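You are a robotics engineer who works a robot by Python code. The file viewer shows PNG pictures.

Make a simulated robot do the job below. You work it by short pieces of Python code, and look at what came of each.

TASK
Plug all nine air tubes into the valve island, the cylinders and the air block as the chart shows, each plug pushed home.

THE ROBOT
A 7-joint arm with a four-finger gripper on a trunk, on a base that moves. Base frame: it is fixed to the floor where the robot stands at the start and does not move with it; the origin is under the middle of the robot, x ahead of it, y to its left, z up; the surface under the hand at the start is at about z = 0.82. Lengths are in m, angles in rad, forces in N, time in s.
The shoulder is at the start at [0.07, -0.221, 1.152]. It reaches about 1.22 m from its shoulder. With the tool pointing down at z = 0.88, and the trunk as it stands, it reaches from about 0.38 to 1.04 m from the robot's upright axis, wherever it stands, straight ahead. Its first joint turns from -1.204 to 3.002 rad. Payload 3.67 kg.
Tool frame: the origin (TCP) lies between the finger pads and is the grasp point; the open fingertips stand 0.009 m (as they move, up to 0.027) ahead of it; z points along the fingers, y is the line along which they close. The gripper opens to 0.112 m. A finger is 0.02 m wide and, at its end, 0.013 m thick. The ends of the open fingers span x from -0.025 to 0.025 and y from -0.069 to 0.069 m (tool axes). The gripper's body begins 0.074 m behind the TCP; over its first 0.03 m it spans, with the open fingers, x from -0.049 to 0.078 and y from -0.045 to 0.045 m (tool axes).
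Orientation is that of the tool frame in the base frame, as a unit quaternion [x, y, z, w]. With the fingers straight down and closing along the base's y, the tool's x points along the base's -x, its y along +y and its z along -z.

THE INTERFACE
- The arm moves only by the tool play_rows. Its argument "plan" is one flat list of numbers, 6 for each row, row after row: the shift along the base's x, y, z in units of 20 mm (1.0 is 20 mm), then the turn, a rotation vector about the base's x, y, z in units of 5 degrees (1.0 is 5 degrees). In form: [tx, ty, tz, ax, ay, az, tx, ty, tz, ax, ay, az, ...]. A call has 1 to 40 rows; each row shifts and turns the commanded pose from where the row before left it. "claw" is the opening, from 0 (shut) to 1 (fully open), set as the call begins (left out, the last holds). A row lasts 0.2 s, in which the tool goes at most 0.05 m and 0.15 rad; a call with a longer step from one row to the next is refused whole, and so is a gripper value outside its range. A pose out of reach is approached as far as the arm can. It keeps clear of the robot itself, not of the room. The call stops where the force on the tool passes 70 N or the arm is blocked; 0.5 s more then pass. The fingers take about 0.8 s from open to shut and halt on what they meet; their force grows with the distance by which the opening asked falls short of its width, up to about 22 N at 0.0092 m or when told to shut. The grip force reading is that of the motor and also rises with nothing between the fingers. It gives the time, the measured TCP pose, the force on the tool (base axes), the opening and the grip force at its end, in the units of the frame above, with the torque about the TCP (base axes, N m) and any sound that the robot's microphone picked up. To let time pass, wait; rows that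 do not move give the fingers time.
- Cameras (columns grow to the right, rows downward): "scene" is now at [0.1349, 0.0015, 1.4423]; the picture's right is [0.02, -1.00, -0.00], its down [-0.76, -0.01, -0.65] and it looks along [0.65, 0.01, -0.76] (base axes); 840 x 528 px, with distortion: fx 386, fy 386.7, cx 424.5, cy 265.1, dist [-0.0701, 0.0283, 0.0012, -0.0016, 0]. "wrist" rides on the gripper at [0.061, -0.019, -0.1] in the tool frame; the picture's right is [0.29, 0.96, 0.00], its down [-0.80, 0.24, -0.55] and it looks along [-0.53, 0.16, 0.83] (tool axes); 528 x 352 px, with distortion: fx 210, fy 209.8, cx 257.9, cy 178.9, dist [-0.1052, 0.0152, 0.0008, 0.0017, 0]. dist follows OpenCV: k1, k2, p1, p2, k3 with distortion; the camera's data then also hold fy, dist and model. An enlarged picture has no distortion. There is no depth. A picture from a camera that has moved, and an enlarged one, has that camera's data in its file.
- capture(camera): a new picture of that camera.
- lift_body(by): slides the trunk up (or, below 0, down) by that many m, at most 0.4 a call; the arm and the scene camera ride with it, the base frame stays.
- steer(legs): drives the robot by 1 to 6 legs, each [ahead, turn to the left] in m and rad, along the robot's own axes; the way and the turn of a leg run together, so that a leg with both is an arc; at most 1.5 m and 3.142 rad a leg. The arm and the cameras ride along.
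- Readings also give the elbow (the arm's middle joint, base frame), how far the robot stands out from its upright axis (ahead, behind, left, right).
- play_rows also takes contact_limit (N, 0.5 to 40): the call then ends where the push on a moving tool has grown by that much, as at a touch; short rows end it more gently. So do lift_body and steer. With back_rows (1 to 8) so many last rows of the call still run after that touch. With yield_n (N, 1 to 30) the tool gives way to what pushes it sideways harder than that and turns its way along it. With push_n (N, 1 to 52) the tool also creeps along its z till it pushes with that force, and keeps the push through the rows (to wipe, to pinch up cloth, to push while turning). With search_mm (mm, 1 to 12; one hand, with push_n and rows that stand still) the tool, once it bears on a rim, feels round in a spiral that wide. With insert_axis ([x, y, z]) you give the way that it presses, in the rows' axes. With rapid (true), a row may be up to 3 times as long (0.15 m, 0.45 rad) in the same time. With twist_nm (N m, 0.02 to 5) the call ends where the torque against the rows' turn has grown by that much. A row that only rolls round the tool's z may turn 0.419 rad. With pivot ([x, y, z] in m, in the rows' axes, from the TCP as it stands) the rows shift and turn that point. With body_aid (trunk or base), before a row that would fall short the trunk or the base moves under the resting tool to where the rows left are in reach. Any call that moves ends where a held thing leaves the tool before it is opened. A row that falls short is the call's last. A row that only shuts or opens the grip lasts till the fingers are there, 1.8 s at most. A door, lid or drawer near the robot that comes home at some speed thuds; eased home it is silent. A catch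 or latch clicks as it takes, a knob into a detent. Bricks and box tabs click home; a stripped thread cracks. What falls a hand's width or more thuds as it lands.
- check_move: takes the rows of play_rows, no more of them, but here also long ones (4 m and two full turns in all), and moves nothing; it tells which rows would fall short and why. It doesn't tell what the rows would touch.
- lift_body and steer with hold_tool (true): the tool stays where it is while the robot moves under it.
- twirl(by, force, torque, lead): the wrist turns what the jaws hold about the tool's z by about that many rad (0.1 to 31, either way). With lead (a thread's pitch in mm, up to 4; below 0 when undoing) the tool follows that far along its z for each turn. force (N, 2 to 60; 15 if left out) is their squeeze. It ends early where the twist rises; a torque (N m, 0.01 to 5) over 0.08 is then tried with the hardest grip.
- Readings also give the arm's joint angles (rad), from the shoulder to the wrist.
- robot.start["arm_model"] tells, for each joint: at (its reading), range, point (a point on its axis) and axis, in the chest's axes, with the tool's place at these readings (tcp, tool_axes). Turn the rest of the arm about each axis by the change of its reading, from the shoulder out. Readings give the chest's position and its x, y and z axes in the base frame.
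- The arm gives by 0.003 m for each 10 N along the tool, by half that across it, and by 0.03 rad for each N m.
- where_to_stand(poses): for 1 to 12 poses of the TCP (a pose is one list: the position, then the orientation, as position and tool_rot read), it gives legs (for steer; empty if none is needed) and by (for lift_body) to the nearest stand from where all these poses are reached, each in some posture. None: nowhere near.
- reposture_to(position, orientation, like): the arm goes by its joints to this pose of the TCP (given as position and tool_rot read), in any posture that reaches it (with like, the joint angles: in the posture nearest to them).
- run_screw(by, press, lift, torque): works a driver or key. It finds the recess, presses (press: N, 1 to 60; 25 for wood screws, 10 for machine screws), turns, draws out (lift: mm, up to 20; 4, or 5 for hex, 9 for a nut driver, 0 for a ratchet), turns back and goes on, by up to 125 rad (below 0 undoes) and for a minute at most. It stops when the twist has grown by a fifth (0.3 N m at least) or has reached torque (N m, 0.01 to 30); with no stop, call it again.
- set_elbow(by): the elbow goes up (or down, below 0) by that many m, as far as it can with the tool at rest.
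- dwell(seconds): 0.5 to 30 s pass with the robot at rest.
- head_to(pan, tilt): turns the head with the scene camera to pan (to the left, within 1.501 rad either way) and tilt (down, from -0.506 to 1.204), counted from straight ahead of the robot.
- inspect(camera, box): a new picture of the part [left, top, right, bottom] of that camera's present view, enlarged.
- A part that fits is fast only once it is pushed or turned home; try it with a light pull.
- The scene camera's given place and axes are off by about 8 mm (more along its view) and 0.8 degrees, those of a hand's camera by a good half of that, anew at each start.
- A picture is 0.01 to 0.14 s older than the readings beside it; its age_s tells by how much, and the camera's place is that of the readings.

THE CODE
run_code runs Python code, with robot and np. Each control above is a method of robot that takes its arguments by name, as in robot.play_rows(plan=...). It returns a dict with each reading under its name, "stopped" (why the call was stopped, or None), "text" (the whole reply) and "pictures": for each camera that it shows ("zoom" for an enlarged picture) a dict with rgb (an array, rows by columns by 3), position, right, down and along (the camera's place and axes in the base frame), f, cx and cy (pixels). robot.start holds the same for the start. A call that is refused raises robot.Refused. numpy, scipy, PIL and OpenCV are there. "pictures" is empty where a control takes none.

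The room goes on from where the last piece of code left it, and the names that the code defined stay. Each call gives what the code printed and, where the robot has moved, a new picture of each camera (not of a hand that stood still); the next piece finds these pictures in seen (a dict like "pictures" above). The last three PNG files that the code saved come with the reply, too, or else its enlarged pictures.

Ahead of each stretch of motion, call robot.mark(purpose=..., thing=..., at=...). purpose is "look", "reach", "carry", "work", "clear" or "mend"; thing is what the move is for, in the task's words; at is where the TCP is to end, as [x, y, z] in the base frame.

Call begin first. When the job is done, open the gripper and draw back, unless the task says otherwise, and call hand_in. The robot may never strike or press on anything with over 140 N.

Request:
begin()

```text
The code runs in /workdir/runs/start0.
time_s: 0.0
position: [0.4323, 0.3212, 1.1934]
tool_rot: [0.001, 1.0, -0.001, -0.001]
force: [0.0, 0.1, -0.6]
wrist_torque: [0.03, 0.02, -0.03]
opening: 0.1121
grasp_force: 0.1
joint angles: [2.098, -0.061, 1.66, 1.735, 2.098, 1.532, -1.33]
elbow: [0.5153, -0.1533, 1.4134]
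trunk travel left (down, up): [-0.6, 0.24]
robot x, y, heading: [-0.0032, 0.0034, -0.001]
stands out: [0.605, 0.28, 0.4, 0.3]
chest position: [0.0007, -0.0003, 1.1521]
chest axes: [[1.0, 0.0, -0.0002], [0.0, 1.0, 0.0001], [0.0002, -0.0001, 1.0]]
head pan, tilt: [0.019, 0.857]
at 0 s; pictures: scene, wrist
```

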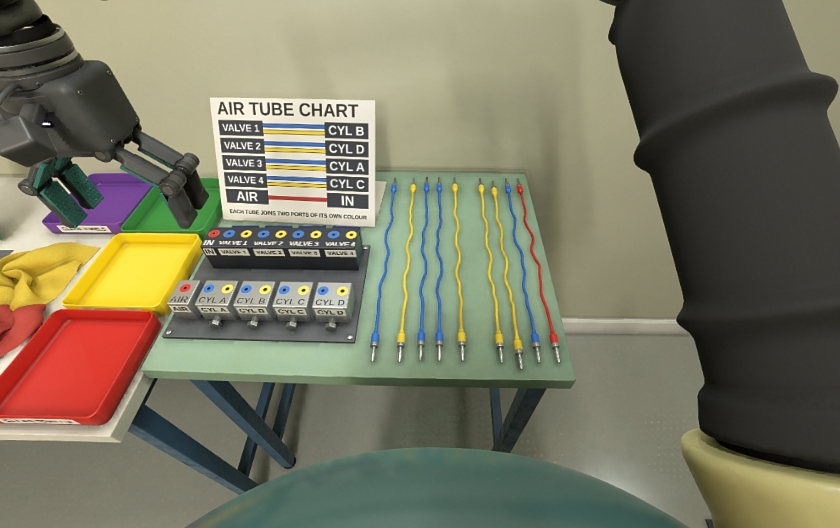

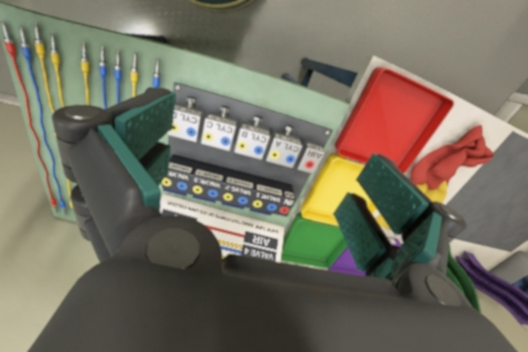

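```python
import json
print(robot.start.keys())
for k,v in robot.start.items():
    if k not in('pictures',): print(k, v)
for c,p in robot.start['pictures'].items():
    print(c,{k:v for k,v in p.items() if k!='rgb'})
z1=robot.inspect(camera='scene',box=[200,90,390,230])
z2=robot.inspect(camera='scene',box=[155,210,385,355])
z3=robot.inspect(camera='scene',box=[350,160,590,390])
print(z1['text'])
print({k:(v if k!='rgb' else v.shape) for k,v in z2['pictures']['zoom'].items()})
```

```text
dict_keys(['stopped', 'text', 'time_s', 'position', 'tool_rot', 'force', 'wrist_torque', 'opening', 'grasp_force', 'joint angles', 'elbow', 'trunk travel left (down, up)', 'robot x, y, heading', 'stands out', 'chest position', 'chest axes', 'head pan, tilt', 'pictures', 'arm_model'])
stopped None
text time_s: 0.0
position: [0.4323, 0.3212, 1.1934]
tool_rot: [0.001, 1.0, -0.001, -0.001]
force: [0.0, 0.1, -0.6]
wrist_torque: [0.03, 0.02, -0.03]
opening: 0.1121
grasp_force: 0.1
joint angles: [2.098, -0.061, 1.66, 1.735, 2.098, 1.532, -1.33]
elbow: [0.5153, -0.1533, 1.4134]
trunk travel left (down, up): [-0.6, 0.24]
robot x, y, heading: [-0.0032, 0.0034, -0.001]
stands out: [0.605, 0.28, 0.4, 0.3]
chest position: [0.0007, -0.0003, 1.1521]
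chest axes: [[1.0, 0.0, -0.0002], [0.0, 1.0, 0.0001], [0.0002, -0.0001, 1.0]]
head pan, tilt: [0.019, 0.857]
time_s 0.0
position [0.4323, 0.3212, 1.1934]
tool_rot [0.001, 1.0, -0.001, -0.001]
force [0.0, 0.1, -0.6]
wrist_torque [0.03, 0.02, -0.03]
opening 0.1121
grasp_force 0.1
joint angles [2.098, -0.061, 1.66, 1.735, 2.098, 1.532, -1.33]
elbow [0.5153, -0.1533, 1.4134]
trunk travel left (down, up) [-0.6, 0.24]
robot x, y, heading [-0.0032, 0.0034, -0.001]
stands out [0.605, 0.28, 0.4, 0.3]
chest position [0.0007, -0.0003, 1.1521]
chest axes [[1.0, 0.0, -0.0002], [0.0, 1.0, 0.0001], [0.0002, -0.0001, 1.0]]
head pan, tilt [0.019, 0.857]
arm_model {'at': [2.09789, -0.06196, 1.65911, 1.73433, 2.09736, 1.53327, -1.33064], 'range': [[-1.15192, 2.96706], [-0.40143, 2.56563], [-2.56563, 2.56563], [0.03491, 2.51327], [-2.86234, 2.86234], [-2.00713, 2.00713], [-3.00197, 3.00197]], 'point': [[0.0698, -0.1361, 0.0001], [0.0698, -0.2214, 0.0001], [0.2044, -0.2118, 0.0785], [0.5147, -0.1529, 0.2629], [0.5089, 0.0044, 0.2756], [0.4316, 0.3213, 0.2634], [0.4317, 0.3213, 0.2084]], 'axis': [[0.0, -1.0, 0.0001], [0.5032, 0.0, -0.8642], [0.8625, 0.0619, 0.5023], [-0.4966, -0.0879, 0.8635], [-0.2368, 0.9709, -0.0373], [-0.9715, -0.2369, -0.0008], [0.0007, 0.0005, -1.0]], 'slides': [False, False, False, False, False, False, False], 'tcp': [0.4318, 0.3214, 0.0419], 'tool_axes': [[-1.0, 0.001, -0.0007], [0.001, 1.0, 0.0005], [0.0007, 0.0005, -1.0]]}
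scene {'position': array([0.1349, 0.0015, 1.4423]), 'right': array([ 1.840e-02, -9.998e-01, -1.000e-04]), 'down': array([-0.7559, -0.0139, -0.6545]), 'along': array([ 0.6544,  0.0121, -0.756 ]), 'f': 386.0, 'cx': 424.5, 'cy': 265.1, 'fy': 386.7, 'dist': array([-0.0701,  0.0283,  0.0012, -0.0016,  0.    ]), 'model': 'radial', 'age_s': 0.034}
wrist {'position': array([0.3712, 0.3025, 1.2934]), 'right': array([-0.2864,  0.9581,  0.0011]), 'down': array([0.7976, 0.2378, 0.5544]), 'along': array([ 0.5309,  0.1596, -0.8323]), 'f': 210.0, 'cx': 257.9, 'cy': 178.9, 'fy': 209.8, 'dist': array([-0.1052,  0.0152,  0.0008,  0.0017,  0.    ]), 'model': 'radial', 'age_s': 0.028}
3.62 times; it has an f, cx and cy of its own
{'position': array([0.1349, 0.0015, 1.4423]), 'right': array([ 1.840e-02, -9.998e-01, -1.000e-04]), 'down': array([-0.7559, -0.0139, -0.6545]), 'along': array([ 0.6544,  0.0121, -0.756 ]), 'f': 1363.4, 'cx': 978.6, 'cy': 200.7, 'age_s': 0.034, 'rgb': (526, 840, 3)}
at 0 s; pictures: 002_zoom.png, 003_zoom.png, 004_zoom.png
```

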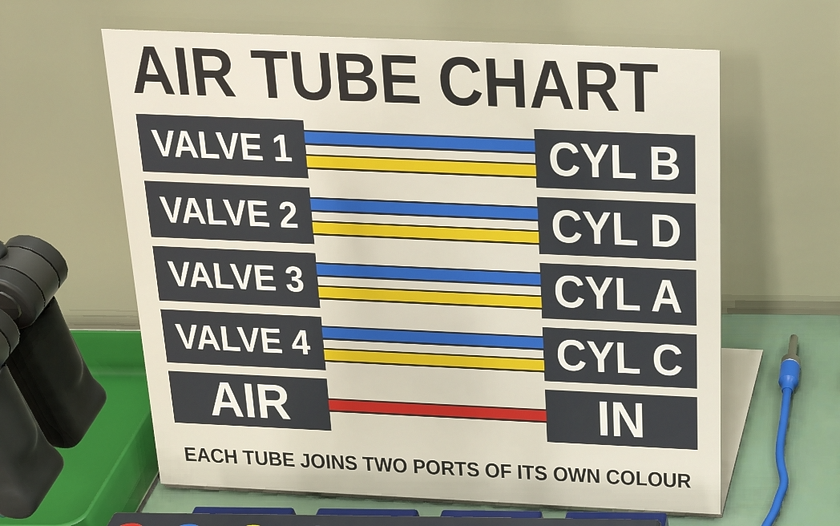

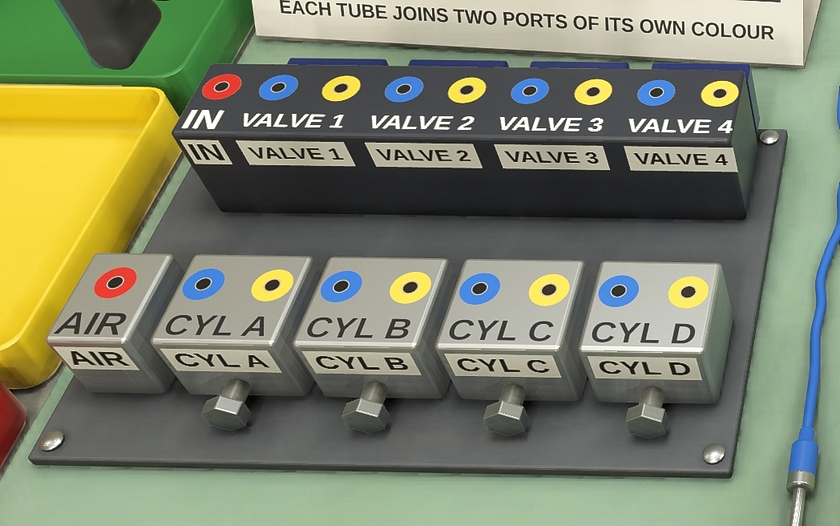

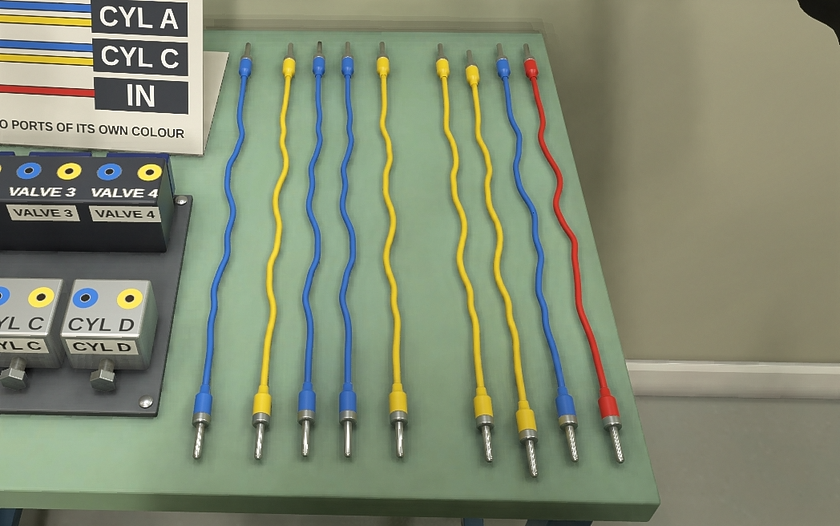

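```python
za=robot.inspect(camera='scene',box=[360,310,480,385])
zb=robot.inspect(camera='scene',box=[465,310,585,385])
zc=robot.inspect(camera='scene',box=[380,160,540,230])
for z in (za,zb,zc): print({k:(v if k!='rgb' else v.shape) for k,v in z['pictures']['zoom'].items()})
```

```text
{'position': array([0.1349, 0.0015, 1.4423]), 'right': array([ 1.840e-02, -9.998e-01, -1.000e-04]), 'down': array([-0.7559, -0.0139, -0.6545]), 'along': array([ 0.6544,  0.0121, -0.756 ]), 'f': 2679.2, 'cx': 450.7, 'cy': -311.2, 'age_s': 0.034, 'rgb': (526, 840, 3)}
{'position': array([0.1349, 0.0015, 1.4423]), 'right': array([ 1.840e-02, -9.998e-01, -1.000e-04]), 'down': array([-0.7559, -0.0139, -0.6545]), 'along': array([ 0.6544,  0.0121, -0.756 ]), 'f': 2635.1, 'cx': -277.0, 'cy': -306.1, 'age_s': 0.034, 'rgb': (526, 840, 3)}
{'position': array([0.1349, 0.0015, 1.4423]), 'right': array([ 1.840e-02, -9.998e-01, -1.000e-04]), 'down': array([-0.7559, -0.0139, -0.6545]), 'along': array([ 0.6544,  0.0121, -0.756 ]), 'f': 2003.7, 'cx': 232.1, 'cy': 630.0, 'age_s': 0.034, 'rgb': (526, 840, 3)}
at 0 s; pictures: 005_zoom.png, 006_zoom.png, 007_zoom.png
```

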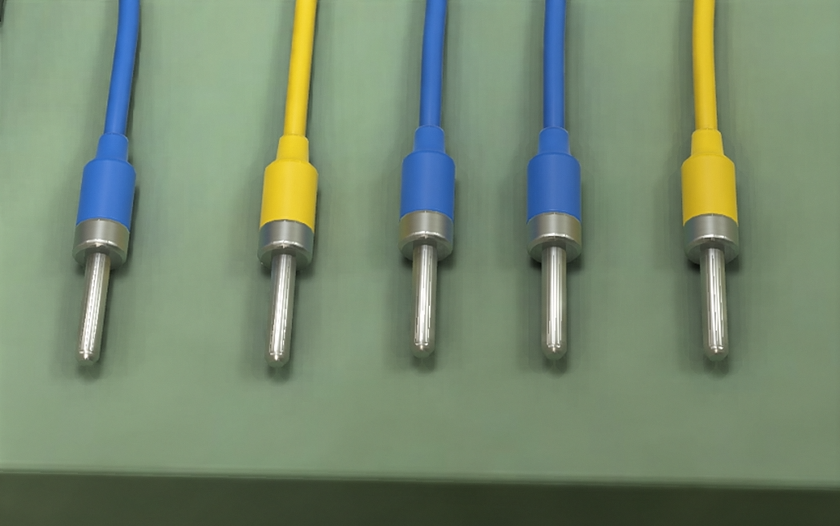

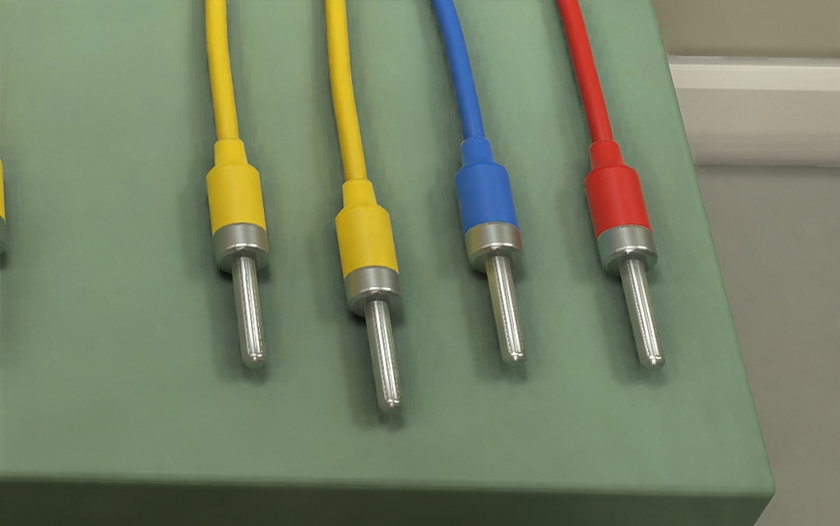

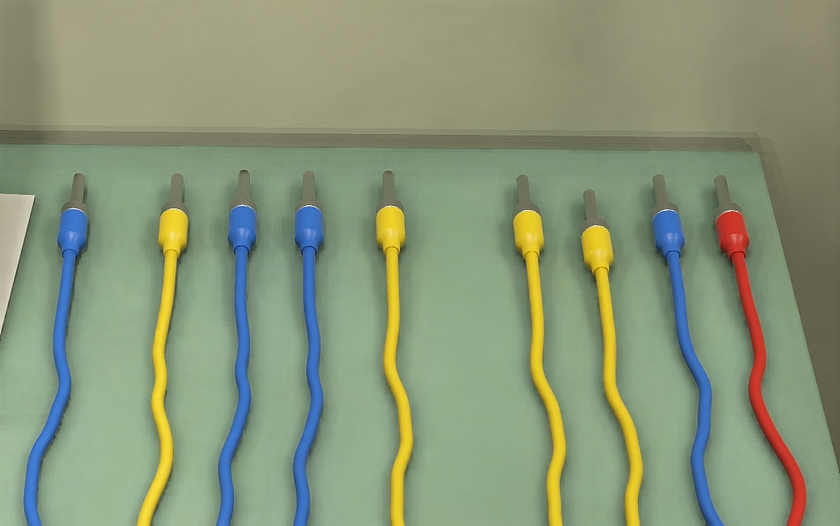

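```python
wa=robot.inspect(camera='wrist',box=[0,0,264,176])
wb=robot.inspect(camera='wrist',box=[140,70,360,250])
wc=robot.inspect(camera='scene',box=[0,50,240,240])
for z in (wa,wb): print({k:(v if k!='rgb' else v.shape) for k,v in z['pictures']['zoom'].items()})
import os; print(os.listdir('.'))
```

```text
{'position': array([0.3712, 0.3025, 1.2934]), 'right': array([-0.2864,  0.9581,  0.0011]), 'down': array([0.7976, 0.2378, 0.5544]), 'along': array([ 0.5309,  0.1596, -0.8323]), 'f': 340.4, 'cx': 517.7, 'cy': 358.8, 'age_s': 0.028, 'rgb': (354, 528, 3)}
{'position': array([0.3712, 0.3025, 1.2934]), 'right': array([-0.2864,  0.9581,  0.0011]), 'down': array([0.7976, 0.2378, 0.5544]), 'along': array([ 0.5309,  0.1596, -0.8323]), 'f': 388.0, 'cx': 281.4, 'cy': 216.0, 'age_s': 0.028, 'rgb': (354, 528, 3)}
['now.json', '.link', '.new', '.mark', '.shown', 'printed.txt', 'pics']
at 0 s; pictures: 008_zoom.png, 009_zoom.png, 010_zoom.png
```

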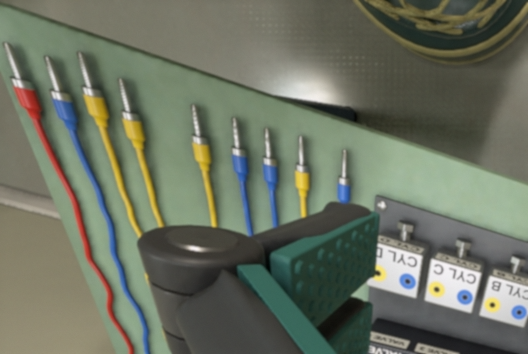

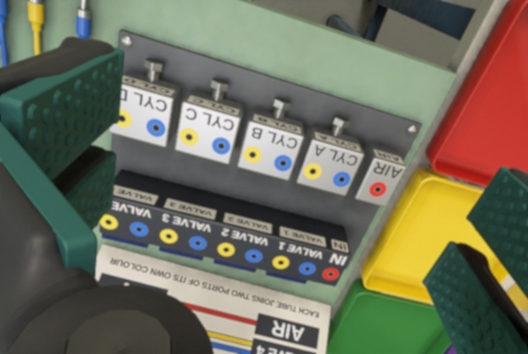

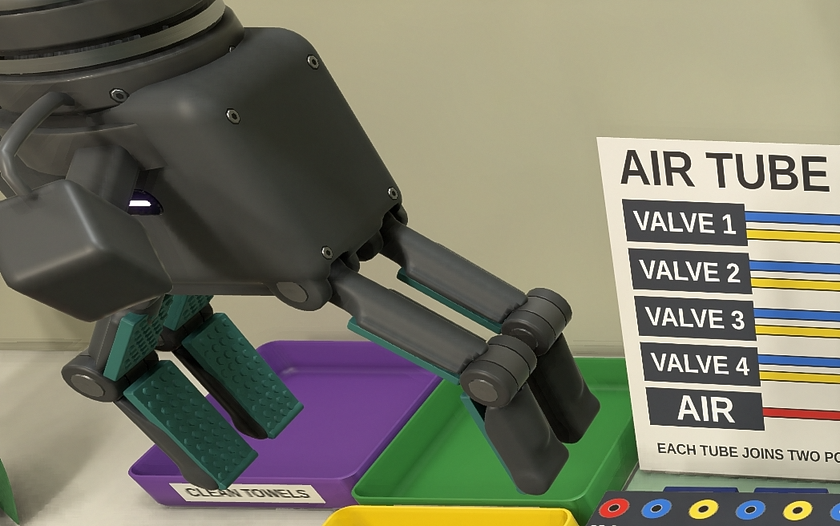

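```python
import cv2, numpy as np
from scipy.spatial.transform import Rotation as Rot
from PIL import Image
np.set_printoptions(precision=4,suppress=True,linewidth=160)
def camR(p): return np.array([p['right'],p['down'],p['along']],float).T
def ray(p,u,v):
    fy=p.get('fy',p['f'])
    if 'dist' in p and p['dist'] is not None:
        K=np.array([[p['f'],0,p['cx']],[0,fy,p['cy']],[0,0,1.]])
        x,y=cv2.undistortPointsIter(np.array([[[u,v]]],float),K,np.array(p['dist'],float),None,None,(3,100,1e-10))[0,0]
    else: x,y=(u-p['cx'])/p['f'],(v-p['cy'])/fy
    d=camR(p)@np.array([x,y,1.]); return np.array(p['position'],float),d/np.linalg.norm(d)
def onz(p,u,v,z):
    o,d=ray(p,u,v); return o+d*(z-o[2])/d[2]
def proj(p,X):
    X=np.atleast_2d(X); c=(X-np.array(p['position']))@camR(p)
    x,y=c[:,0]/c[:,2],c[:,1]/c[:,2]
    if 'dist' in p and p['dist'] is not None:
        k1,k2,p1,p2,k3=p['dist']; r2=x*x+y*y; g=1+k1*r2+k2*r2*r2+k3*r2**3
        x,y=x*g+2*p1*x*y+p2*(r2+2*x*x), y*g+p1*(r2+2*y*y)+2*p2*x*y
    return np.c_[x*p['f']+p['cx'],y*p.get('fy',p['f'])+p['cy']]
def tri(rs):
    A=np.zeros((3,3));b=np.zeros(3)
    for o,d in rs:
        M=np.eye(3)-np.outer(d,d);A+=M;b+=M@o
    X=np.linalg.solve(A,b)
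    return X,[np.linalg.norm(np.cross(X-o,d)) for o,d in rs]
Z=lambda r:r['pictures']['zoom']
S2=Z(z2);W2=Z(wb)
sc={'AIR':(115,282),'Ab':(203,284),'Ay':(272,285),'Bb':(341,286),'By':(410,287),'Cb':(479,288),'Cy':(549,289),'Db':(618,290),'Dy':(688,291),
'IN':(221,86),'1b':(278,87),'1y':(341,88),'2b':(404,89),'2y':(467,90),'3b':(530,91),'3y':(593,91.5),'4b':(656,92.5),'4y':(720,93.5)}
wr={'AIR':(377,189),'Ab':(342,179),'Ay':(313,171),'Bb':(283,163),'By':(252,155),'Cb':(221,146),'Cy':(189,137),'Db':(156,128),'Dy':(122,118),
'IN':(330,274),'1b':(307,268),'1y':(281,262),'2b':(254,256),'2y':(226,249),'3b':(198,243),'3y':(169,236),'4b':(139,229),'4y':(108,221)}
for k in sc:
    X,e=tri([ray(S2,*sc[k]),ray(W2,*wr[k])]);print(k,X,np.round(e,4))
A=Z(za);B=Z(zb);WA=Z(wa)
tipsS=[(A,88,362),(A,277,363),(A,423,354),(A,554,355),(A,716,357),(B,256,365),(B,391,409),(B,516,361),(B,654,365)]
tipsW=[(345,149),(301,135),(267,127),(235,117),(195,103),(122,78),(82,51),(49,56),(8,43)]
for s,w in zip(tipsS,tipsW):
    X,e=tri([ray(*s),ray(WA,*w)]);print(X,np.round(e,4))
```

```text
AIR [0.5919 0.5021 0.8283] [0.0053 0.0053]
Ab [0.5906 0.4502 0.8294] [0.0049 0.0049]
Ay [0.5885 0.4084 0.8326] [0.0043 0.0043]
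Bb [0.5864 0.3668 0.8362] [0.0036 0.0036]
By [0.5845 0.3257 0.8399] [0.0027 0.0027]
Cb [0.582  0.2856 0.8433] [0.0025 0.0025]
Cy [0.5804 0.2459 0.8456] [0.0024 0.0024]
Db [0.5786 0.2068 0.8486] [0.002 0.002]
Dy [0.5764 0.1678 0.8515] [0.002 0.002]
IN [0.7495 0.4961 0.8329] [0.0006 0.0006]
1b [0.7436 0.4553 0.8384] [0.0007 0.0007]
1y [0.7396 0.4123 0.8427] [0.0004 0.0004]
2b [0.7352 0.3695 0.8476] [0.0002 0.0002]
2y [0.7288 0.3267 0.8539] [0.0003 0.0003]
3b [0.7264 0.2864 0.8568] [0.0009 0.0009]
3y [0.7222 0.246  0.8612] [0.0008 0.0008]
4b [0.7182 0.2062 0.8654] [0.0011 0.0011]
4y [0.7139 0.1665 0.8692] [0.0009 0.0009]
[0.4514 0.103  0.8042] [0.0039 0.0039]
[0.4509 0.0537 0.8069] [0.0035 0.0035]
[0.4539 0.0161 0.8077] [0.0034 0.0034]
[ 0.4538 -0.0177  0.8088] [0.0032 0.0032]
[ 0.4529 -0.0589  0.81  ] [0.0037 0.0037]
[ 0.4505 -0.1296  0.8111] [0.0028 0.0028]
[ 0.4376 -0.162   0.8126] [0.0034 0.0034]
[ 0.4518 -0.1965  0.813 ] [0.0029 0.0029]
[ 0.4515 -0.232   0.8137] [0.0024 0.0024]
at 0 s; pictures: none, as the robot has not moved
```

```python
f1=robot.inspect(camera='scene',box=[100,130,240,235])
f2=robot.inspect(camera='scene',box=[0,135,130,235])
f3=robot.inspect(camera='wrist',box=[320,140,480,290])
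def plugdims(p,pts,z):
    X=[onz(p,u,v,z) for u,v in pts]; return [np.round(x,4) for x in X]
for zt in (0.807,0.827):
  print(zt)
  print(plugdims(A,[(554,359),(554,246)],zt), plugdims(A,[(554,234),(554,213),(554,155),(554,129)],zt+0.007))
  C_=Z(zc)
  print(plugdims(C_,[(308,171),(309,212),(309,240),(309,250)],zt))
for zt in (0.85,0.86,0.87):
  print(zt,[np.round(onz(S2,*sc[k],zt),4) for k in ('AIR','Ab','Dy','IN','1b','4y')])
```

```text
0.807
[array([ 0.4568, -0.0192,  0.807 ]), array([ 0.4895, -0.0194,  0.807 ])] [array([ 0.4891, -0.0192,  0.814 ]), array([ 0.4954, -0.0192,  0.814 ]), array([ 0.5131, -0.0194,  0.814 ]), array([ 0.5212, -0.0194,  0.814 ])]
[array([ 1.0031, -0.0222,  0.807 ]), array([ 0.9685, -0.0225,  0.807 ]), array([ 0.9457, -0.0223,  0.807 ]), array([ 0.9377, -0.0223,  0.807 ])]
0.827
[array([ 0.4467, -0.0185,  0.827 ]), array([ 0.4783, -0.0187,  0.827 ])] [array([ 0.4778, -0.0185,  0.834 ]), array([ 0.4839, -0.0186,  0.834 ]), array([ 0.501 , -0.0187,  0.834 ]), array([ 0.5089, -0.0187,  0.834 ])]
[array([ 0.9758, -0.0214,  0.827 ]), array([ 0.9422, -0.0217,  0.827 ]), array([ 0.9201, -0.0216,  0.827 ]), array([ 0.9124, -0.0215,  0.827 ])]
0.85 [array([0.5802, 0.4817, 0.85  ]), array([0.5797, 0.4331, 0.85  ]), array([0.5798, 0.1677, 0.85  ]), array([0.733 , 0.4822, 0.85  ]), array([0.7328, 0.4466, 0.85  ]), array([0.7321, 0.172 , 0.85  ])]
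0.86 [array([0.5727, 0.4736, 0.86  ]), array([0.5722, 0.4258, 0.86  ]), array([0.5723, 0.1649, 0.86  ]), array([0.7229, 0.4741, 0.86  ]), array([0.7227, 0.439 , 0.86  ]), array([0.722 , 0.1691, 0.86  ])]
0.87 [array([0.5652, 0.4655, 0.87  ]), array([0.5647, 0.4185, 0.87  ]), array([0.5648, 0.1621, 0.87  ]), array([0.7128, 0.466 , 0.87  ]), array([0.7126, 0.4315, 0.87  ]), array([0.7119, 0.1663, 0.87  ])]
at 0 s; pictures: 011_zoom.png, 012_zoom.png, 013_zoom.png
```

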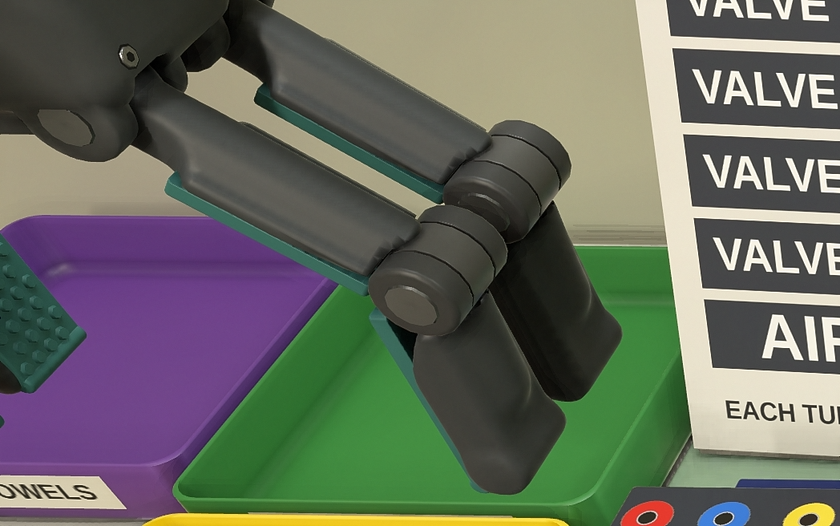

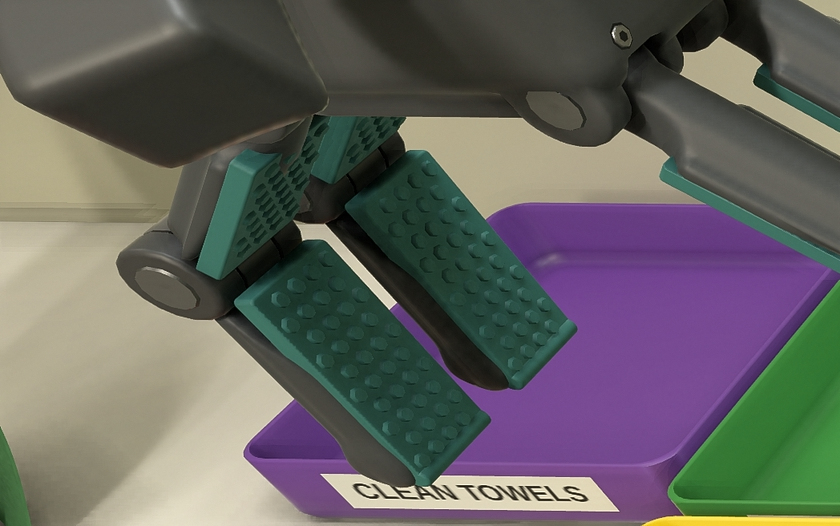

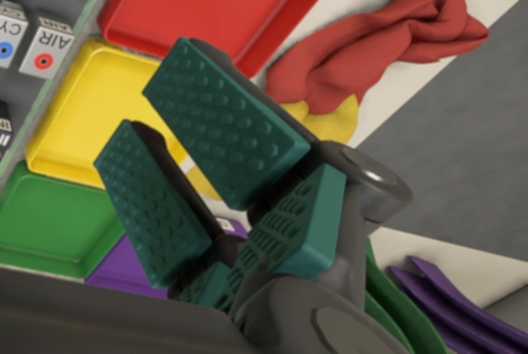

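```python
from scipy.optimize import least_squares
def pose(r): return np.array(r['position'],float),Rot.from_quat(r['tool_rot']).as_matrix()
p0,R0=pose(robot.start)
F2=Z(f2);F3=Z(f3)
prs=[((427,478),(182,38)),((490,418),(142,92)),((520,385),(124,120)),((577,327),(94,162)),((268,310),(303,143)),((325,242),(240,207)),((373,215),(212,245)),((428,153),(163,288))]
for a,b in prs:
    X,e=tri([ray(F2,*a),ray(F3,*b)])
    out=[]
    for p,uv in((F2,a),(F3,b)):
        o,d=ray(p,*uv);o=R0.T@(o-p0);d=R0.T@d;out.append(o+d*(0.056-o[1])/d[1])
    print(R0.T@(X-p0),np.round(e[0],4),out)
PN=['AIR','Ab','Ay','Bb','By','Cb','Cy','Db','Dy','IN','1b','1y','2b','2y','3b','3y','4b','4y']
def colmask(rgb,c):
    h=cv2.cvtColor(rgb,cv2.COLOR_RGB2HSV).astype(int);H,S,V=h[...,0],h[...,1],h[...,2]
    if c=='b': return (H>98)&(H<118)&(S>110)&(V>110)
    if c=='y': return (H>18)&(H<35)&(S>100)&(V>140)
    return ((H<8)|(H>172))&(S>120)&(V>110)
def ringfit(p,uv,c,rmax):
    m=colmask(p['rgb'],c).astype(np.uint8)
    cs,_=cv2.findContours(m,cv2.RETR_EXTERNAL,cv2.CHAIN_APPROX_NONE)
    best=None
    for k in cs:
        if len(k)<20: continue
        e=cv2.fitEllipse(k);d=np.hypot(e[0][0]-uv[0],e[0][1]-uv[1])
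        if d<rmax and (best is None or d<best[0]):
            best=(d,e,cv2.contourArea(k)/(np.pi*e[1][0]*e[1][1]/4))
    return best
pcol=lambda k:'r' if k in('AIR','IN') else k[1]
zs1=Z(robot.inspect(camera='scene',box=[165,215,285,305]));zs2=Z(robot.inspect(camera='scene',box=[255,215,375,305]))
zw1=Z(robot.inspect(camera='wrist',box=[155,115,255,210]));zw2=Z(robot.inspect(camera='wrist',box=[225,130,325,225]))
def conv(pa,uv,pb):
    o,d=ray(pa,*uv);return proj(pb,o+d)[0]
OBS=[]
for k in PN:
    for cam,src,uv,zs in(('s',S2,sc[k],(zs1,zs2)),('w',W2,wr[k],(zw1,zw2))):
        for zz in zs:
            q=conv(src,uv,zz);h,w=zz['rgb'].shape[:2]
            if 40<q[0]<w-40 and 30<q[1]<h-30:
                b=ringfit(zz,q,pcol(k),15)
                if b and b[2]>0.95:
                    OBS.append((cam,k,{a:v for a,v in zz.items() if a!='rgb'},np.array(b[1][0]),R0 if cam=='w' else None));print(cam,k,np.round(b[1][0],1),np.round(b[1][1],1),round(b[2],3));break
```

```text
[0.0212 0.0606 0.0177] 0.0095 [array([0.0139, 0.056 , 0.0226]), array([ 0.0315,  0.056 , -0.0007])]
[-0.0046  0.0682  0.0265] 0.0088 [array([-0.0058,  0.056 ,  0.0238]), array([0.0133, 0.056 , 0.0004])]
[-0.0215  0.0748  0.0328] 0.0081 [array([-0.0164,  0.056 ,  0.0237]), array([ 0.0032,  0.056 , -0.0001])]
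[-0.0534  0.0849  0.0433] 0.0068 [array([-0.0367,  0.056 ,  0.0242]), array([-0.0147,  0.056 ,  0.0004])]
[ 0.0318  0.0429 -0.0398] 0.011 [array([ 0.0135,  0.056 , -0.0198]), array([ 0.0327,  0.056 , -0.0432])]
[ 0.0098  0.0511 -0.0354] 0.0107 [array([-0.0048,  0.056 , -0.0219]), array([ 0.016 ,  0.056 , -0.0434])]
[-0.0311  0.0895 -0.0094] 0.0116 [array([-0.0166,  0.056 , -0.0197]), array([ 0.0061,  0.056 , -0.045 ])]
[-0.1852  0.2316  0.0851] 0.0046 [array([-0.0355,  0.056 , -0.0213]), array([-0.0109,  0.056 , -0.0443])]
s AIR [184.8 426.1] [42.6 72.8] 0.999
w AIR [390.8 129.1] [27.3 33.3] 0.998
s Ab [327.1 428.5] [43.2 70.7] 1.0
w Ab [319.1 109.2] [27.9 33. ] 0.998
s Ay [438.3 430.3] [45.4 71. ] 0.999
w Ay [261.6  93.2] [29.9 33.6] 0.998
s Bb [549.6 432.2] [44.8 68.7] 0.999
w Bb [464.1 135.6] [29.2 32.2] 0.998
s By [661.3 434.1] [46.5 68.9] 1.0
w By [404.9 119.1] [30.2 33.1] 0.998
s Cb [773. 436.] [46.4 67. ] 0.999
w Cb [344.  102.3] [29.9 33.5] 0.998
s Cy [355.2 438.8] [48.5 67.5] 0.999
w Cy [281.5  85. ] [30.5 35.1] 0.998
s Db [469.  440.7] [48.6 66.1] 0.999
w Db [217.1  67.1] [29.9 36.5] 0.998
s Dy [583.  442.6] [49.7 65.7] 1.0
s IN [356.6 109.7] [36.6 63.9] 0.998
w IN [297.4 297.2] [24.1 31.6] 0.998
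s 1b [448.1 110.9] [36.7 62.4] 0.999
w 1b [250.9 286.4] [25.1 31.7] 0.997
s 1y [549.5 112.3] [37.3 63.4] 0.999
w 1y [198.4 274. ] [24.8 32.4] 0.998
s 2b [650.8 113.7] [38.1 60.9] 0.998
w 2b [407.5 316.5] [25.5 31.2] 0.997
s 2y [752.6 115.1] [38.3 62.2] 0.999
w 2y [353.6 303.9] [25.5 32.7] 0.997
s 3b [323.8 113.5] [39.7 60.5] 0.999
w 3b [298.5 291. ] [26.2 32. ] 0.998
s 3y [427.5 114.8] [39.9 61.3] 0.999
w 3y [242.  277.7] [26.  34.5] 0.997
s 4b [530.5 116.3] [40.8 59.7] 0.999
w 4b [184.4 264.3] [26.8 34.3] 0.998
s 4y [634.4 117.8] [40.9 60.8] 0.999
w 4y [125.6 250.6] [26.6 34.9] 0.988
at 0 s; pictures: 015_zoom.png, 016_zoom.png, 017_zoom.png
```

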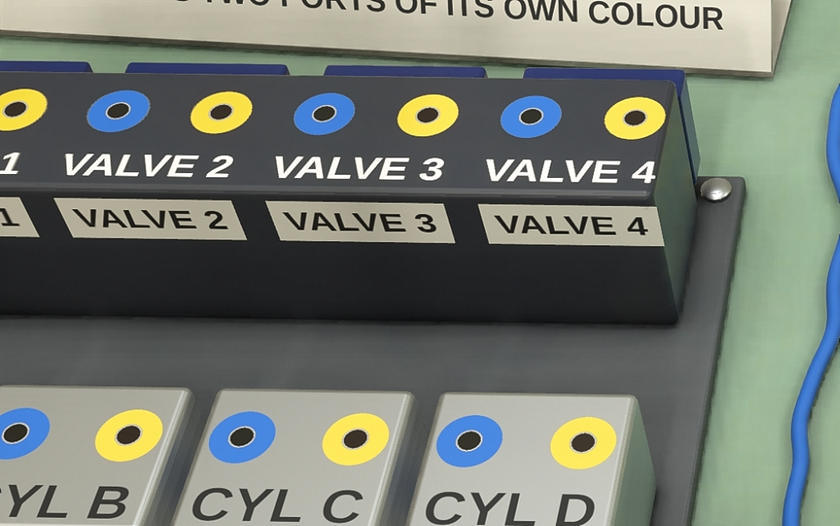

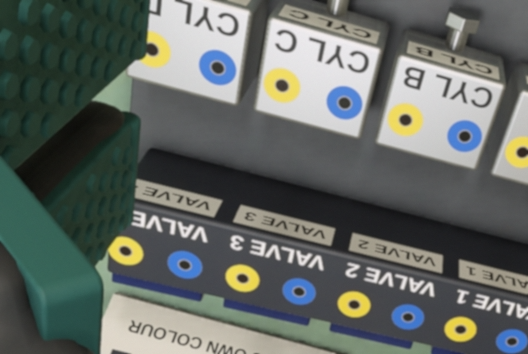

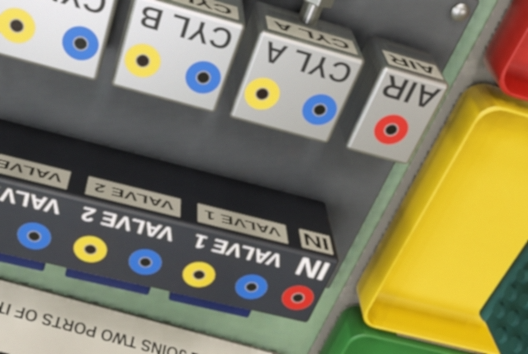

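```python
def meta(p): return {a:v for a,v in p.items() if a!='rgb'}
def orth(R):
    u,s,vt=np.linalg.svd(R);return u@vt
CAL={'s':np.zeros(6),'w':np.zeros(6)}
def fix(p,cam,c=None):
    c=CAL[cam] if c is None else c
    R=orth(camR(p));R2=R@Rot.from_rotvec(c[3:]).as_matrix();q=dict(p)
    q['position']=np.array(p['position'])+R@c[:3];q['right'],q['down'],q['along']=R2.T;return q
# general observations: (cam,name,meta,uv,sigma_px)
G=[(c,k,m,uv,0.7) for c,k,m,uv,_ in OBS]
for i,(s,w) in enumerate(zip(tipsS,tipsW)):
    G.append(('s','nt%d'%i,meta(s[0]),np.array(s[1:],float),4.0));G.append(('w','nt%d'%i,meta(WA),np.array(w,float),2.0))
padpts=[(0.025,0.056,0.009),(0.005,0.056,0.009),(-0.005,0.056,0.009),(-0.025,0.056,0.009)]
TG=[] # tool-fixed points: cam,meta,uv,toolpt name,(p,R)
for i,(a,b) in enumerate(prs):
    TG.append(('s',meta(F2),np.array(a,float),i,(p0,R0),4.));TG.append(('w',meta(F3),np.array(b,float),i,(p0,R0),3.))
PT={k:onz(S2,*sc[k],0.86) for k in PN}
for i,s in enumerate(tipsS): PT['nt%d'%i]=onz(*s,0.825)
def BA(verbose=True):
    names=sorted({g[1] for g in G});ix={n:i for i,n in enumerate(names)}
    x0=np.r_[CAL['s'],CAL['w'],[0.86,0.87,0.825],[0.056,0.009,-0.035,0.0245,0.0055],np.concatenate([PT[n] for n in names])]
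    def res(x):
        c={'s':x[:6],'w':x[6:12]};zc_,zv_,zt_=x[12:15];py,pz,pb,xo,xi=x[15:20];P=x[20:].reshape(-1,3);r=[]
        r+=list(c['s'][:3]/[.008,.008,.012])+list(c['s'][3:]/0.014)+list(c['w'][:3]/[.005,.005,.007])+list(c['w'][3:]/0.008)
        r+=[(py-0.056)/0.001,(pz-0.009)/0.0015,(xo-0.0245)/0.0007,(xi-0.0055)/0.001,(zt_-0.825)/0.008]
        cache={}
        def fx(m,cam):
            if id(m) not in cache: cache[id(m)]=fix(m,cam,c[cam])
            return cache[id(m)]
        for cam,n,m,uv,sg in G: r+=list((proj(fx(m,cam),P[ix[n]])[0]-uv)/sg)
        for cam,m,uv,i,(pp,RR),sg in TG:
            t=np.array([[xo,xi,-xi,-xo][i%4],py,pz if i<4 else pb]);r+=list((proj(fx(m,cam),pp+RR@t)[0]-uv)/sg)
        for n in names:
            if n in PN[:9]: r.append((P[ix[n],2]-zc_)/0.0002)
            elif n in PN[9:]: r.append((P[ix[n],2]-zv_)/0.0002)
            elif n[:2] in('nt','ft'): r.append((P[ix[n],2]-zt_)/0.001)
        for f_ in EXTRA: r+=f_(c,{n:P[ix[n]] for n in names},x[12:15])
        return np.array(r)
    s=least_squares(res,x0,x_scale=0.001,loss='soft_l1',f_scale=2.)
    x=s.x;CAL['s']=x[:6];CAL['w']=x[6:12]
    for n in names: PT[n]=x[20:].reshape(-1,3)[ix[n]]
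    cov=np.linalg.pinv(s.jac.T@s.jac);sd=np.sqrt(np.diag(cov))
    if verbose:
        print('cost',s.cost,'n',len(s.fun));print('s',x[:6],sd[:6]);print('w',x[6:12],sd[6:12]);print('z',x[12:15],sd[12:15]);print('pad',x[15:20])
        for n in names: print(n,PT[n],sd[20:].reshape(-1,3)[ix[n]])
    return s
EXTRA=[]
s=BA()
```

```text
cost 24.448138709663482 n 182
s [-0.0083 -0.0019 -0.0101  0.0005  0.0005  0.0023] [0.0056 0.0033 0.0064 0.0059 0.0047 0.0051]
w [-0.0061  0.0031  0.0074  0.011   0.0037 -0.    ] [0.0017 0.0012 0.0027 0.0058 0.0048 0.0055]
z [0.8703 0.8881 0.8156] [0.0055 0.0056 0.0065]
pad [ 0.056   0.0088 -0.0353  0.024   0.0055]
1b [0.6996 0.4328 0.8881] [0.0049 0.0031 0.0056]
1y [0.6994 0.3955 0.8881] [0.0049 0.0029 0.0056]
2b [0.6992 0.3583 0.8881] [0.0049 0.0028 0.0056]
2y [0.699  0.3209 0.8881] [0.0049 0.0028 0.0056]
3b [0.6989 0.2838 0.8881] [0.0049 0.0029 0.0056]
3y [0.6987 0.2464 0.8881] [0.0049 0.0031 0.0056]
4b [0.6985 0.2092 0.8881] [0.005  0.0034 0.0056]
4y [0.6985 0.172  0.8881] [0.005  0.0038 0.0056]
AIR [0.5677 0.481  0.8703] [0.0033 0.0031 0.0055]
Ab [0.5675 0.4332 0.8703] [0.0033 0.0027 0.0055]
Ay [0.5673 0.396  0.8703] [0.0032 0.0024 0.0055]
Bb [0.5671 0.3588 0.8703] [0.0032 0.0023 0.0055]
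By [0.5669 0.3216 0.8703] [0.0032 0.0023 0.0055]
Cb [0.5667 0.2844 0.8703] [0.0032 0.0025 0.0055]
Cy [0.5666 0.2472 0.8703] [0.0033 0.0028 0.0055]
Db [0.5665 0.2099 0.8703] [0.0033 0.0031 0.0055]
Dy [0.5662 0.1726 0.8703] [0.0034 0.0035 0.0055]
IN [0.6997 0.4665 0.8881] [0.0049 0.0034 0.0056]
nt0 [0.449  0.1091 0.8157] [0.0032 0.0044 0.0065]
nt1 [0.4494 0.0602 0.8158] [0.0034 0.005  0.0065]
nt2 [0.4526 0.0228 0.8157] [0.0035 0.0055 0.0065]
nt3 [ 0.4528 -0.011   0.8157] [0.0036 0.006  0.0065]
nt4 [ 0.4528 -0.0526  0.8157] [0.0038 0.0066 0.0065]
nt5 [ 0.4505 -0.1234  0.8155] [0.004  0.0076 0.0065]
nt6 [ 0.4384 -0.1567  0.8155] [0.0042 0.0081 0.0065]
nt7 [ 0.4526 -0.1914  0.8154] [0.0044 0.0086 0.0065]
nt8 [ 0.4523 -0.2273  0.8152] [0.0045 0.0092 0.0065]
at 0 s; pictures: none, as the robot has not moved
```

```python
ZT=0.813
fs=lambda p:fix(p,'s'); fw=lambda p:fix(p,'w')
S1=fs(Z(z1));S3=fs(Z(z3));S2f=fs(S2)
br=onz(S1,722,514,ZT);bl=onz(S1,162,484,ZT);print('chart bottom',br,bl,'foot',onz(S1,762,350,ZT))
def ony(p,u,v,y):
    o,d=ray(p,u,v);return o+d*(y-o[1])/d[1]
print('chart top',ony(S1,720,50,br[1]),ony(S1,101,29,bl[1]))
print('plate',[onz(S2f,*q,ZT+0.006) for q in((28,462),(733,476),(787,130))])
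print('cylD',[onz(S2f,*q,0.870) for q in((578,347),(706,349),(721,265),(600,262))])
print('valve',[onz(S2f,*q,0.888) for q in((173,134),(738,145),(752,66),(213,64))])
print('table',[onz(S3,*q,ZT) for q in((0,491),(657,503),(545,33),(210,30))])
Cf=fs(Z(zc))
farsh=[(73,240),(173,240),(242,236),(309,238),(391,238),(529,242),(597,258),(669,243),(733,242)]
fartip=[(79,175),(177,176),(244,173),(308,173),(388,173),(522,177),(589,192),(659,177),(721,178)]
for a,b in zip(farsh,fartip): print(onz(Cf,*a,ZT+0.007),onz(Cf,*b,ZT+0.007))
RS=np.array([[-1,0,0],[0,1,0],[0,0,-1.]])
def RR(psi,al,ro=0.): return Rot.from_euler('z',psi,degrees=True).as_matrix()@RS@Rot.from_euler('y',al,degrees=True).as_matrix()@Rot.from_euler('x',ro,degrees=True).as_matrix()
def rows_between(poses):
    rows=[]
    for (pa,Ra),(pb,Rb) in zip(poses[:-1],poses[1:]):
        rows+=list((pb-pa)/0.02)+list(Rot.from_matrix(Rb@Ra.T).as_rotvec()/np.radians(5))
    return [float(x) for x in rows]
seq=[(p0,R0),(np.array([.55,.15,1.12]),RR(-60,5)),(np.array([.72,.05,1.03]),RR(-120,25)),(np.array([.90,.085,.90]),RR(-162,52)),(np.array([.92,.095,.85]),RR(-162,55)),
 (np.array([.80,.04,1.0]),RR(-130,10)),(np.array([.66,.15,1.03]),RR(-60,-30)),(np.array([.665,.358,.98]),RR(0,-35)),(np.array([.665,.358,.92]),RR(0,-35)),(np.array([.69,.358,.93]),RR(0,-5)),(np.array([.62,.25,1.05]),RR(0,10)),(np.array([.51,.10,.85]),RR(-15,55)),(np.array([.52,.15,1.0]),RR(0,0)),(np.array([.535,.21,.91]),RR(0,-35))]
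r=robot.check_move(plan=rows_between(seq));print(r['text'])
```

```text
chart bottom [0.8022 0.1397 0.813 ] [0.8258 0.5213 0.813 ] foot [0.9793 0.1276 0.813 ]
chart top [1.0015 0.1397 1.03  ] [0.9829 0.5213 1.0497]
plate [array([0.4876, 0.5171, 0.819 ]), array([0.4851, 0.1446, 0.819 ]), array([0.7356, 0.1436, 0.819 ])]
cylD [array([0.5301, 0.2239, 0.87  ]), array([0.5298, 0.1576, 0.87  ]), array([0.5849, 0.1576, 0.87  ]), array([0.586 , 0.2236, 0.87  ])]
valve [array([0.6609, 0.4795, 0.888 ]), array([0.6573, 0.1555, 0.888 ]), array([0.7221, 0.1557, 0.888 ]), array([0.7189, 0.4789, 0.888 ])]
table [array([0.4205, 0.2602, 0.813 ]), array([ 0.4188, -0.2489,  0.813 ]), array([ 1.0237, -0.2579,  0.813 ]), array([1.0238, 0.1539, 0.813 ])]
[0.934  0.1035 0.82  ] [0.9877 0.1041 0.82  ]
[0.9348 0.0534 0.82  ] [0.9876 0.0532 0.82  ]
[0.9385 0.0188 0.82  ] [0.9907 0.0185 0.82  ]
[ 0.9374 -0.0148  0.82  ] [ 0.9912 -0.0148  0.82  ]
[ 0.938 -0.056  0.82 ] [ 0.9918 -0.0563  0.82  ]
[ 0.9358 -0.125   0.82  ] [ 0.9894 -0.1256  0.82  ]
[ 0.9237 -0.1577  0.82  ] [ 0.9772 -0.1591  0.82  ]
[ 0.9361 -0.1949  0.82  ] [ 0.9905 -0.1966  0.82  ]
[ 0.9373 -0.227   0.82  ] [ 0.9901 -0.2286  0.82  ]
every row is in reach
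at 0 s; pictures: scene, wrist
```

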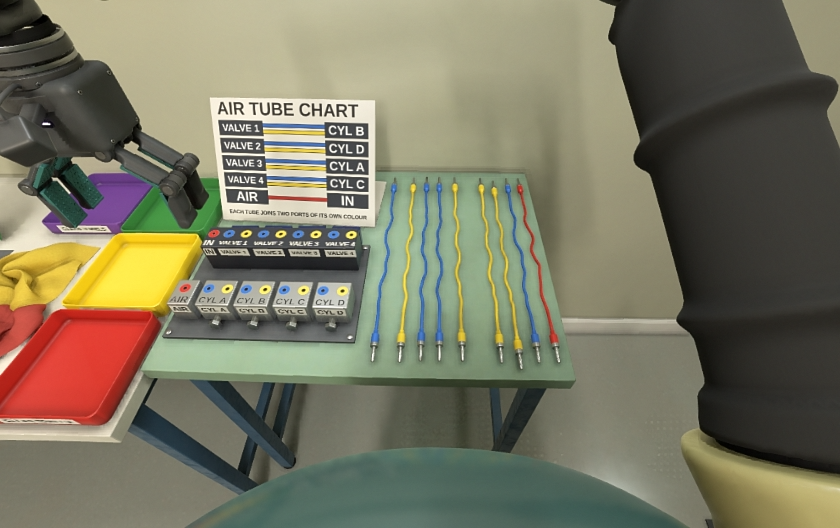

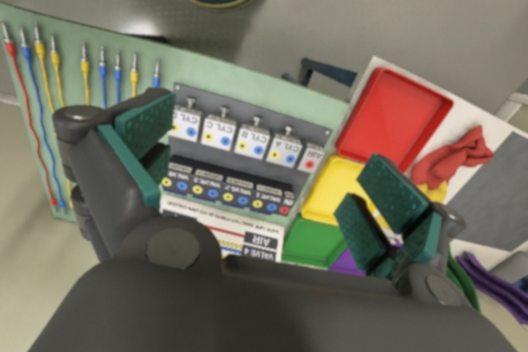

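```python
from scipy.interpolate import PchipInterpolator
LAST=robot.start; PSI=[0.0]
def cur(): return pose(LAST)
def angs(R,near=None):
    near=PSI[0] if near is None else near
    y=R[:,1];psi=np.degrees(np.arctan2(-y[0],y[1]));psi+=360*np.round((near-psi)/360)
    M=RR(psi,0).T@R;al=np.degrees(np.arctan2(M[0,2],M[2,2]));return psi,al
def mkpath(wps,ref=(0,0,0),v=0.035,w=0.12,ease=2.0,nmin=1,start=None):
    ref=np.array(ref,float);p,R=cur() if start is None else start;psi,al=angs(R);res=Rot.from_matrix(RR(psi,al).T@R).as_rotvec()
    Q=np.array([np.r_[p+R@ref,psi,al]]+[np.r_[a,b,c] for a,b,c in wps])
    d=np.diff(Q,axis=0);L=np.maximum(np.linalg.norm(d[:,:3],axis=1)/v,np.radians(np.hypot(d[:,3],d[:,4]))/w)+1e-6
    s=np.r_[0,np.cumsum(L)]
    if len(Q)>2:
        from scipy.interpolate import CubicHermiteSpline
        dq=PchipInterpolator(s,Q).derivative()(s);dq[0]=d[0]/L[0];dq[-1]=d[-1]/L[-1];f=CubicHermiteSpline(s,Q,dq)
    else: f=PchipInterpolator(s,Q)
    u=np.linspace(0,s[-1],600);q=f(u);dd=np.diff(q,axis=0)
    a=np.r_[0,np.cumsum(np.maximum(np.linalg.norm(dd[:,:3],axis=1)/v,np.radians(np.hypot(dd[:,3],dd[:,4]))/w)+1e-9)]
    n=max(nmin,int(np.ceil(a[-1]+(ease if a[-1]>1 else 0))))
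    t=(np.arange(n)+0.5);sp=np.minimum(1,np.minimum(t,n-t)/max(ease,1e-3));c=np.cumsum(sp)/sp.sum()
    poses=[(p,R)]
    for ci in c:
        qq=f(np.interp(ci*a[-1],a,u));Ri=RR(qq[3],qq[4])@Rot.from_rotvec(res*(1-ci)).as_matrix();poses.append((qq[:3]-Ri@ref,Ri))
    return poses,Q[-1,3]
def show(r):
    p,R=pose(r);print('t',r['time_s'],'stop',r['stopped'],'p',p,'ang',np.round(angs(R),1),'F',r['force'],'T',r['wrist_torque'],'open',r['opening'],'gf',r['grasp_force'],'q',r['joint angles'])
    ex=[l for l in r['text'].split('\n') if not any(l.startswith(k) for k in('time_s','position','tool_rot','force:','wrist_torque','opening','grasp_force','joint angles','elbow','trunk','robot x','stands','chest','head pan'))]
    if ex: print('   ',' | '.join(ex))
def play(plan,**kw):
    global LAST
    r=robot.play_rows(plan=plan,**kw);LAST=r;PSI[0]=angs(pose(r)[1])[0];show(r);return r
def go(wps,ref=(0,0,0),v=0.035,w=0.12,ease=2.0,nmin=1,still=0,**kw):
    global LAST
    poses,psi=mkpath(wps,ref,v,w,ease,nmin);rows=rows_between(poses)+[0.]*6*still
    while rows:
        ch,rows=rows[:240],rows[240:]
        r=robot.play_rows(plan=ch,**kw);LAST=r
        if r['stopped']: break
    PSI[0]=angs(pose(r)[1],psi if not r['stopped'] else (psi+PSI[0])/2)[0];show(r)
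    print('    err mm',np.round((pose(r)[0]-poses[-1][0])*1000,1));return r
def tcp_of(P,psi,al,ref): return [float(x) for x in np.round(np.array(P)-RR(psi,al)@np.array(ref),4)]
robot.mark(purpose='reach',thing='far plug of first blue tube',at=[0.915,0.095,0.826])
r=go([((0.56,0.20,1.08),-55,5)],claw=0.25)
```

```text
t 2.6 stop None p [0.559  0.1986 1.0801] ang [-55.1   4.8] F [-0.5, -0.7, 0.7] T [-0.02, -0.01, 0.01] open 0.0282 gf 0.0 q [2.044, 0.201, 1.384, 1.854, 2.047, 1.302, -0.627]
    joints allow a turn about the tool's z of: [4.189, -2.443]
    err mm [-1.  -1.4  0.1]
at 3 s; pictures: scene, wrist
```

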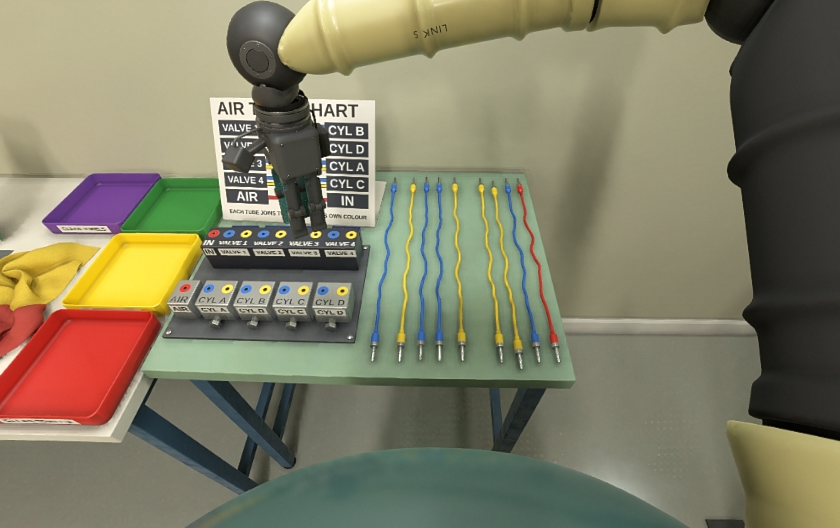

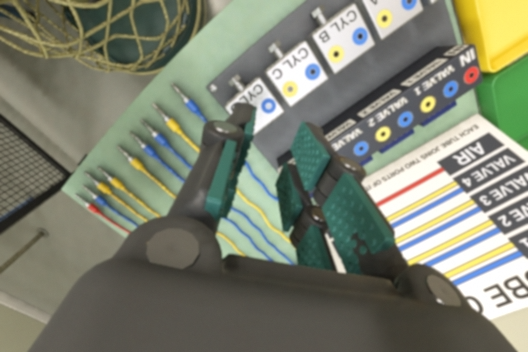

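```python
CN={'s':'scene','w':'wrist'};SZ={'s':(840,528),'w':(528,352)}
def zoom_at(cam,X,half,full=None):
    full=full or robot.capture(camera=CN[cam])['pictures'][CN[cam]]
    u,v=proj(fix(full,cam),X)[0];W,H=SZ[cam];hw=half;hh=half*H/W
    u=np.clip(u,hw,W-hw);v=np.clip(v,hh,H-hh)
    return Z(robot.inspect(camera=CN[cam],box=[int(u-hw),int(v-hh),int(u+hw),int(v+hh)]))
def seeports(cam,names=PN,tolm=0.008,add=True,sg=0.7):
    full=robot.capture(camera=CN[cam])['pictures'][CN[cam]];W,H=SZ[cam];ff=fix(full,cam);done={};zs=[]
    for k in names:
        if (PT[k]-ff['position'])@ff['along']<0.03: continue
        dv=(PT[k]-ff['position'])/np.linalg.norm(PT[k]-ff['position'])
        if dv@ff['along']<0.5: continue
        u,v=proj(ff,PT[k])[0]
        if not(8<u<W-8 and 8<v<H-8): continue
        dist=(PT[k]-ff['position'])@ff['along']
        zz=None
        for c in zs:
            q=proj(fix(c,cam),PT[k])[0];h,w=c['rgb'].shape[:2];m=c['f']*0.016/dist
            if m<q[0]<w-m and m<q[1]<h-m: zz=c;break
        if zz is None: zz=zoom_at(cam,PT[k],W/10,full);zs.append(zz)
        q=proj(fix(zz,cam),PT[k])[0];b=ringfit(zz,q,pcol(k),zz['f']*tolm/dist)
        if b and b[2]>0.985 and max(b[1][1])>zz['f']*0.018/dist:
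            if 'm' not in zz: zz['m']=meta(zz)
            done[k]=(zz['m'],np.array(b[1][0]));print(k,np.round((np.array(b[1][0])-q)/zz['f']*dist*1000,1),end='; ')
            if add: G.append((cam,k,zz['m'],np.array(b[1][0]),sg*max(1,zz['f']/dist/3000)))
    print();return done
d=seeports('w')
s=BA(False);print(s.cost,len(s.fun),s.x[:20])
g1=Z(robot.inspect(camera='scene',box=[245,165,365,245]))
g2=Z(robot.inspect(camera='wrist',box=[215,90,365,215]))
g3=Z(robot.inspect(camera='scene',box=[180,0,420,240]))
POSE1=cur()
```

```text
Ay [ 1.7 -0.9]; Bb [ 1.1 -0.4]; By [ 0.8 -0.1]; Cb [0.4 0.2]; Cy [0.1 0.4]; Db [-0.   0.5]; IN [ 5.  -1.2]; 1b [ 4.  -0.8]; 1y [ 3.2 -0.3]; 2b [2.4 0. ]; 2y [1.8 0.3]; 3b [1.2 0.5]; 
30.18866503131627 206 [-0.0101  0.0016 -0.009   0.0084  0.0022  0.0037 -0.0055  0.0024  0.0063  0.0062 -0.0028  0.0019  0.8756  0.8953  0.8222  0.0562  0.0089 -0.0353  0.0241
  0.0056]
at 3 s; pictures: 031_zoom.png, 032_zoom.png, 033_zoom.png
```

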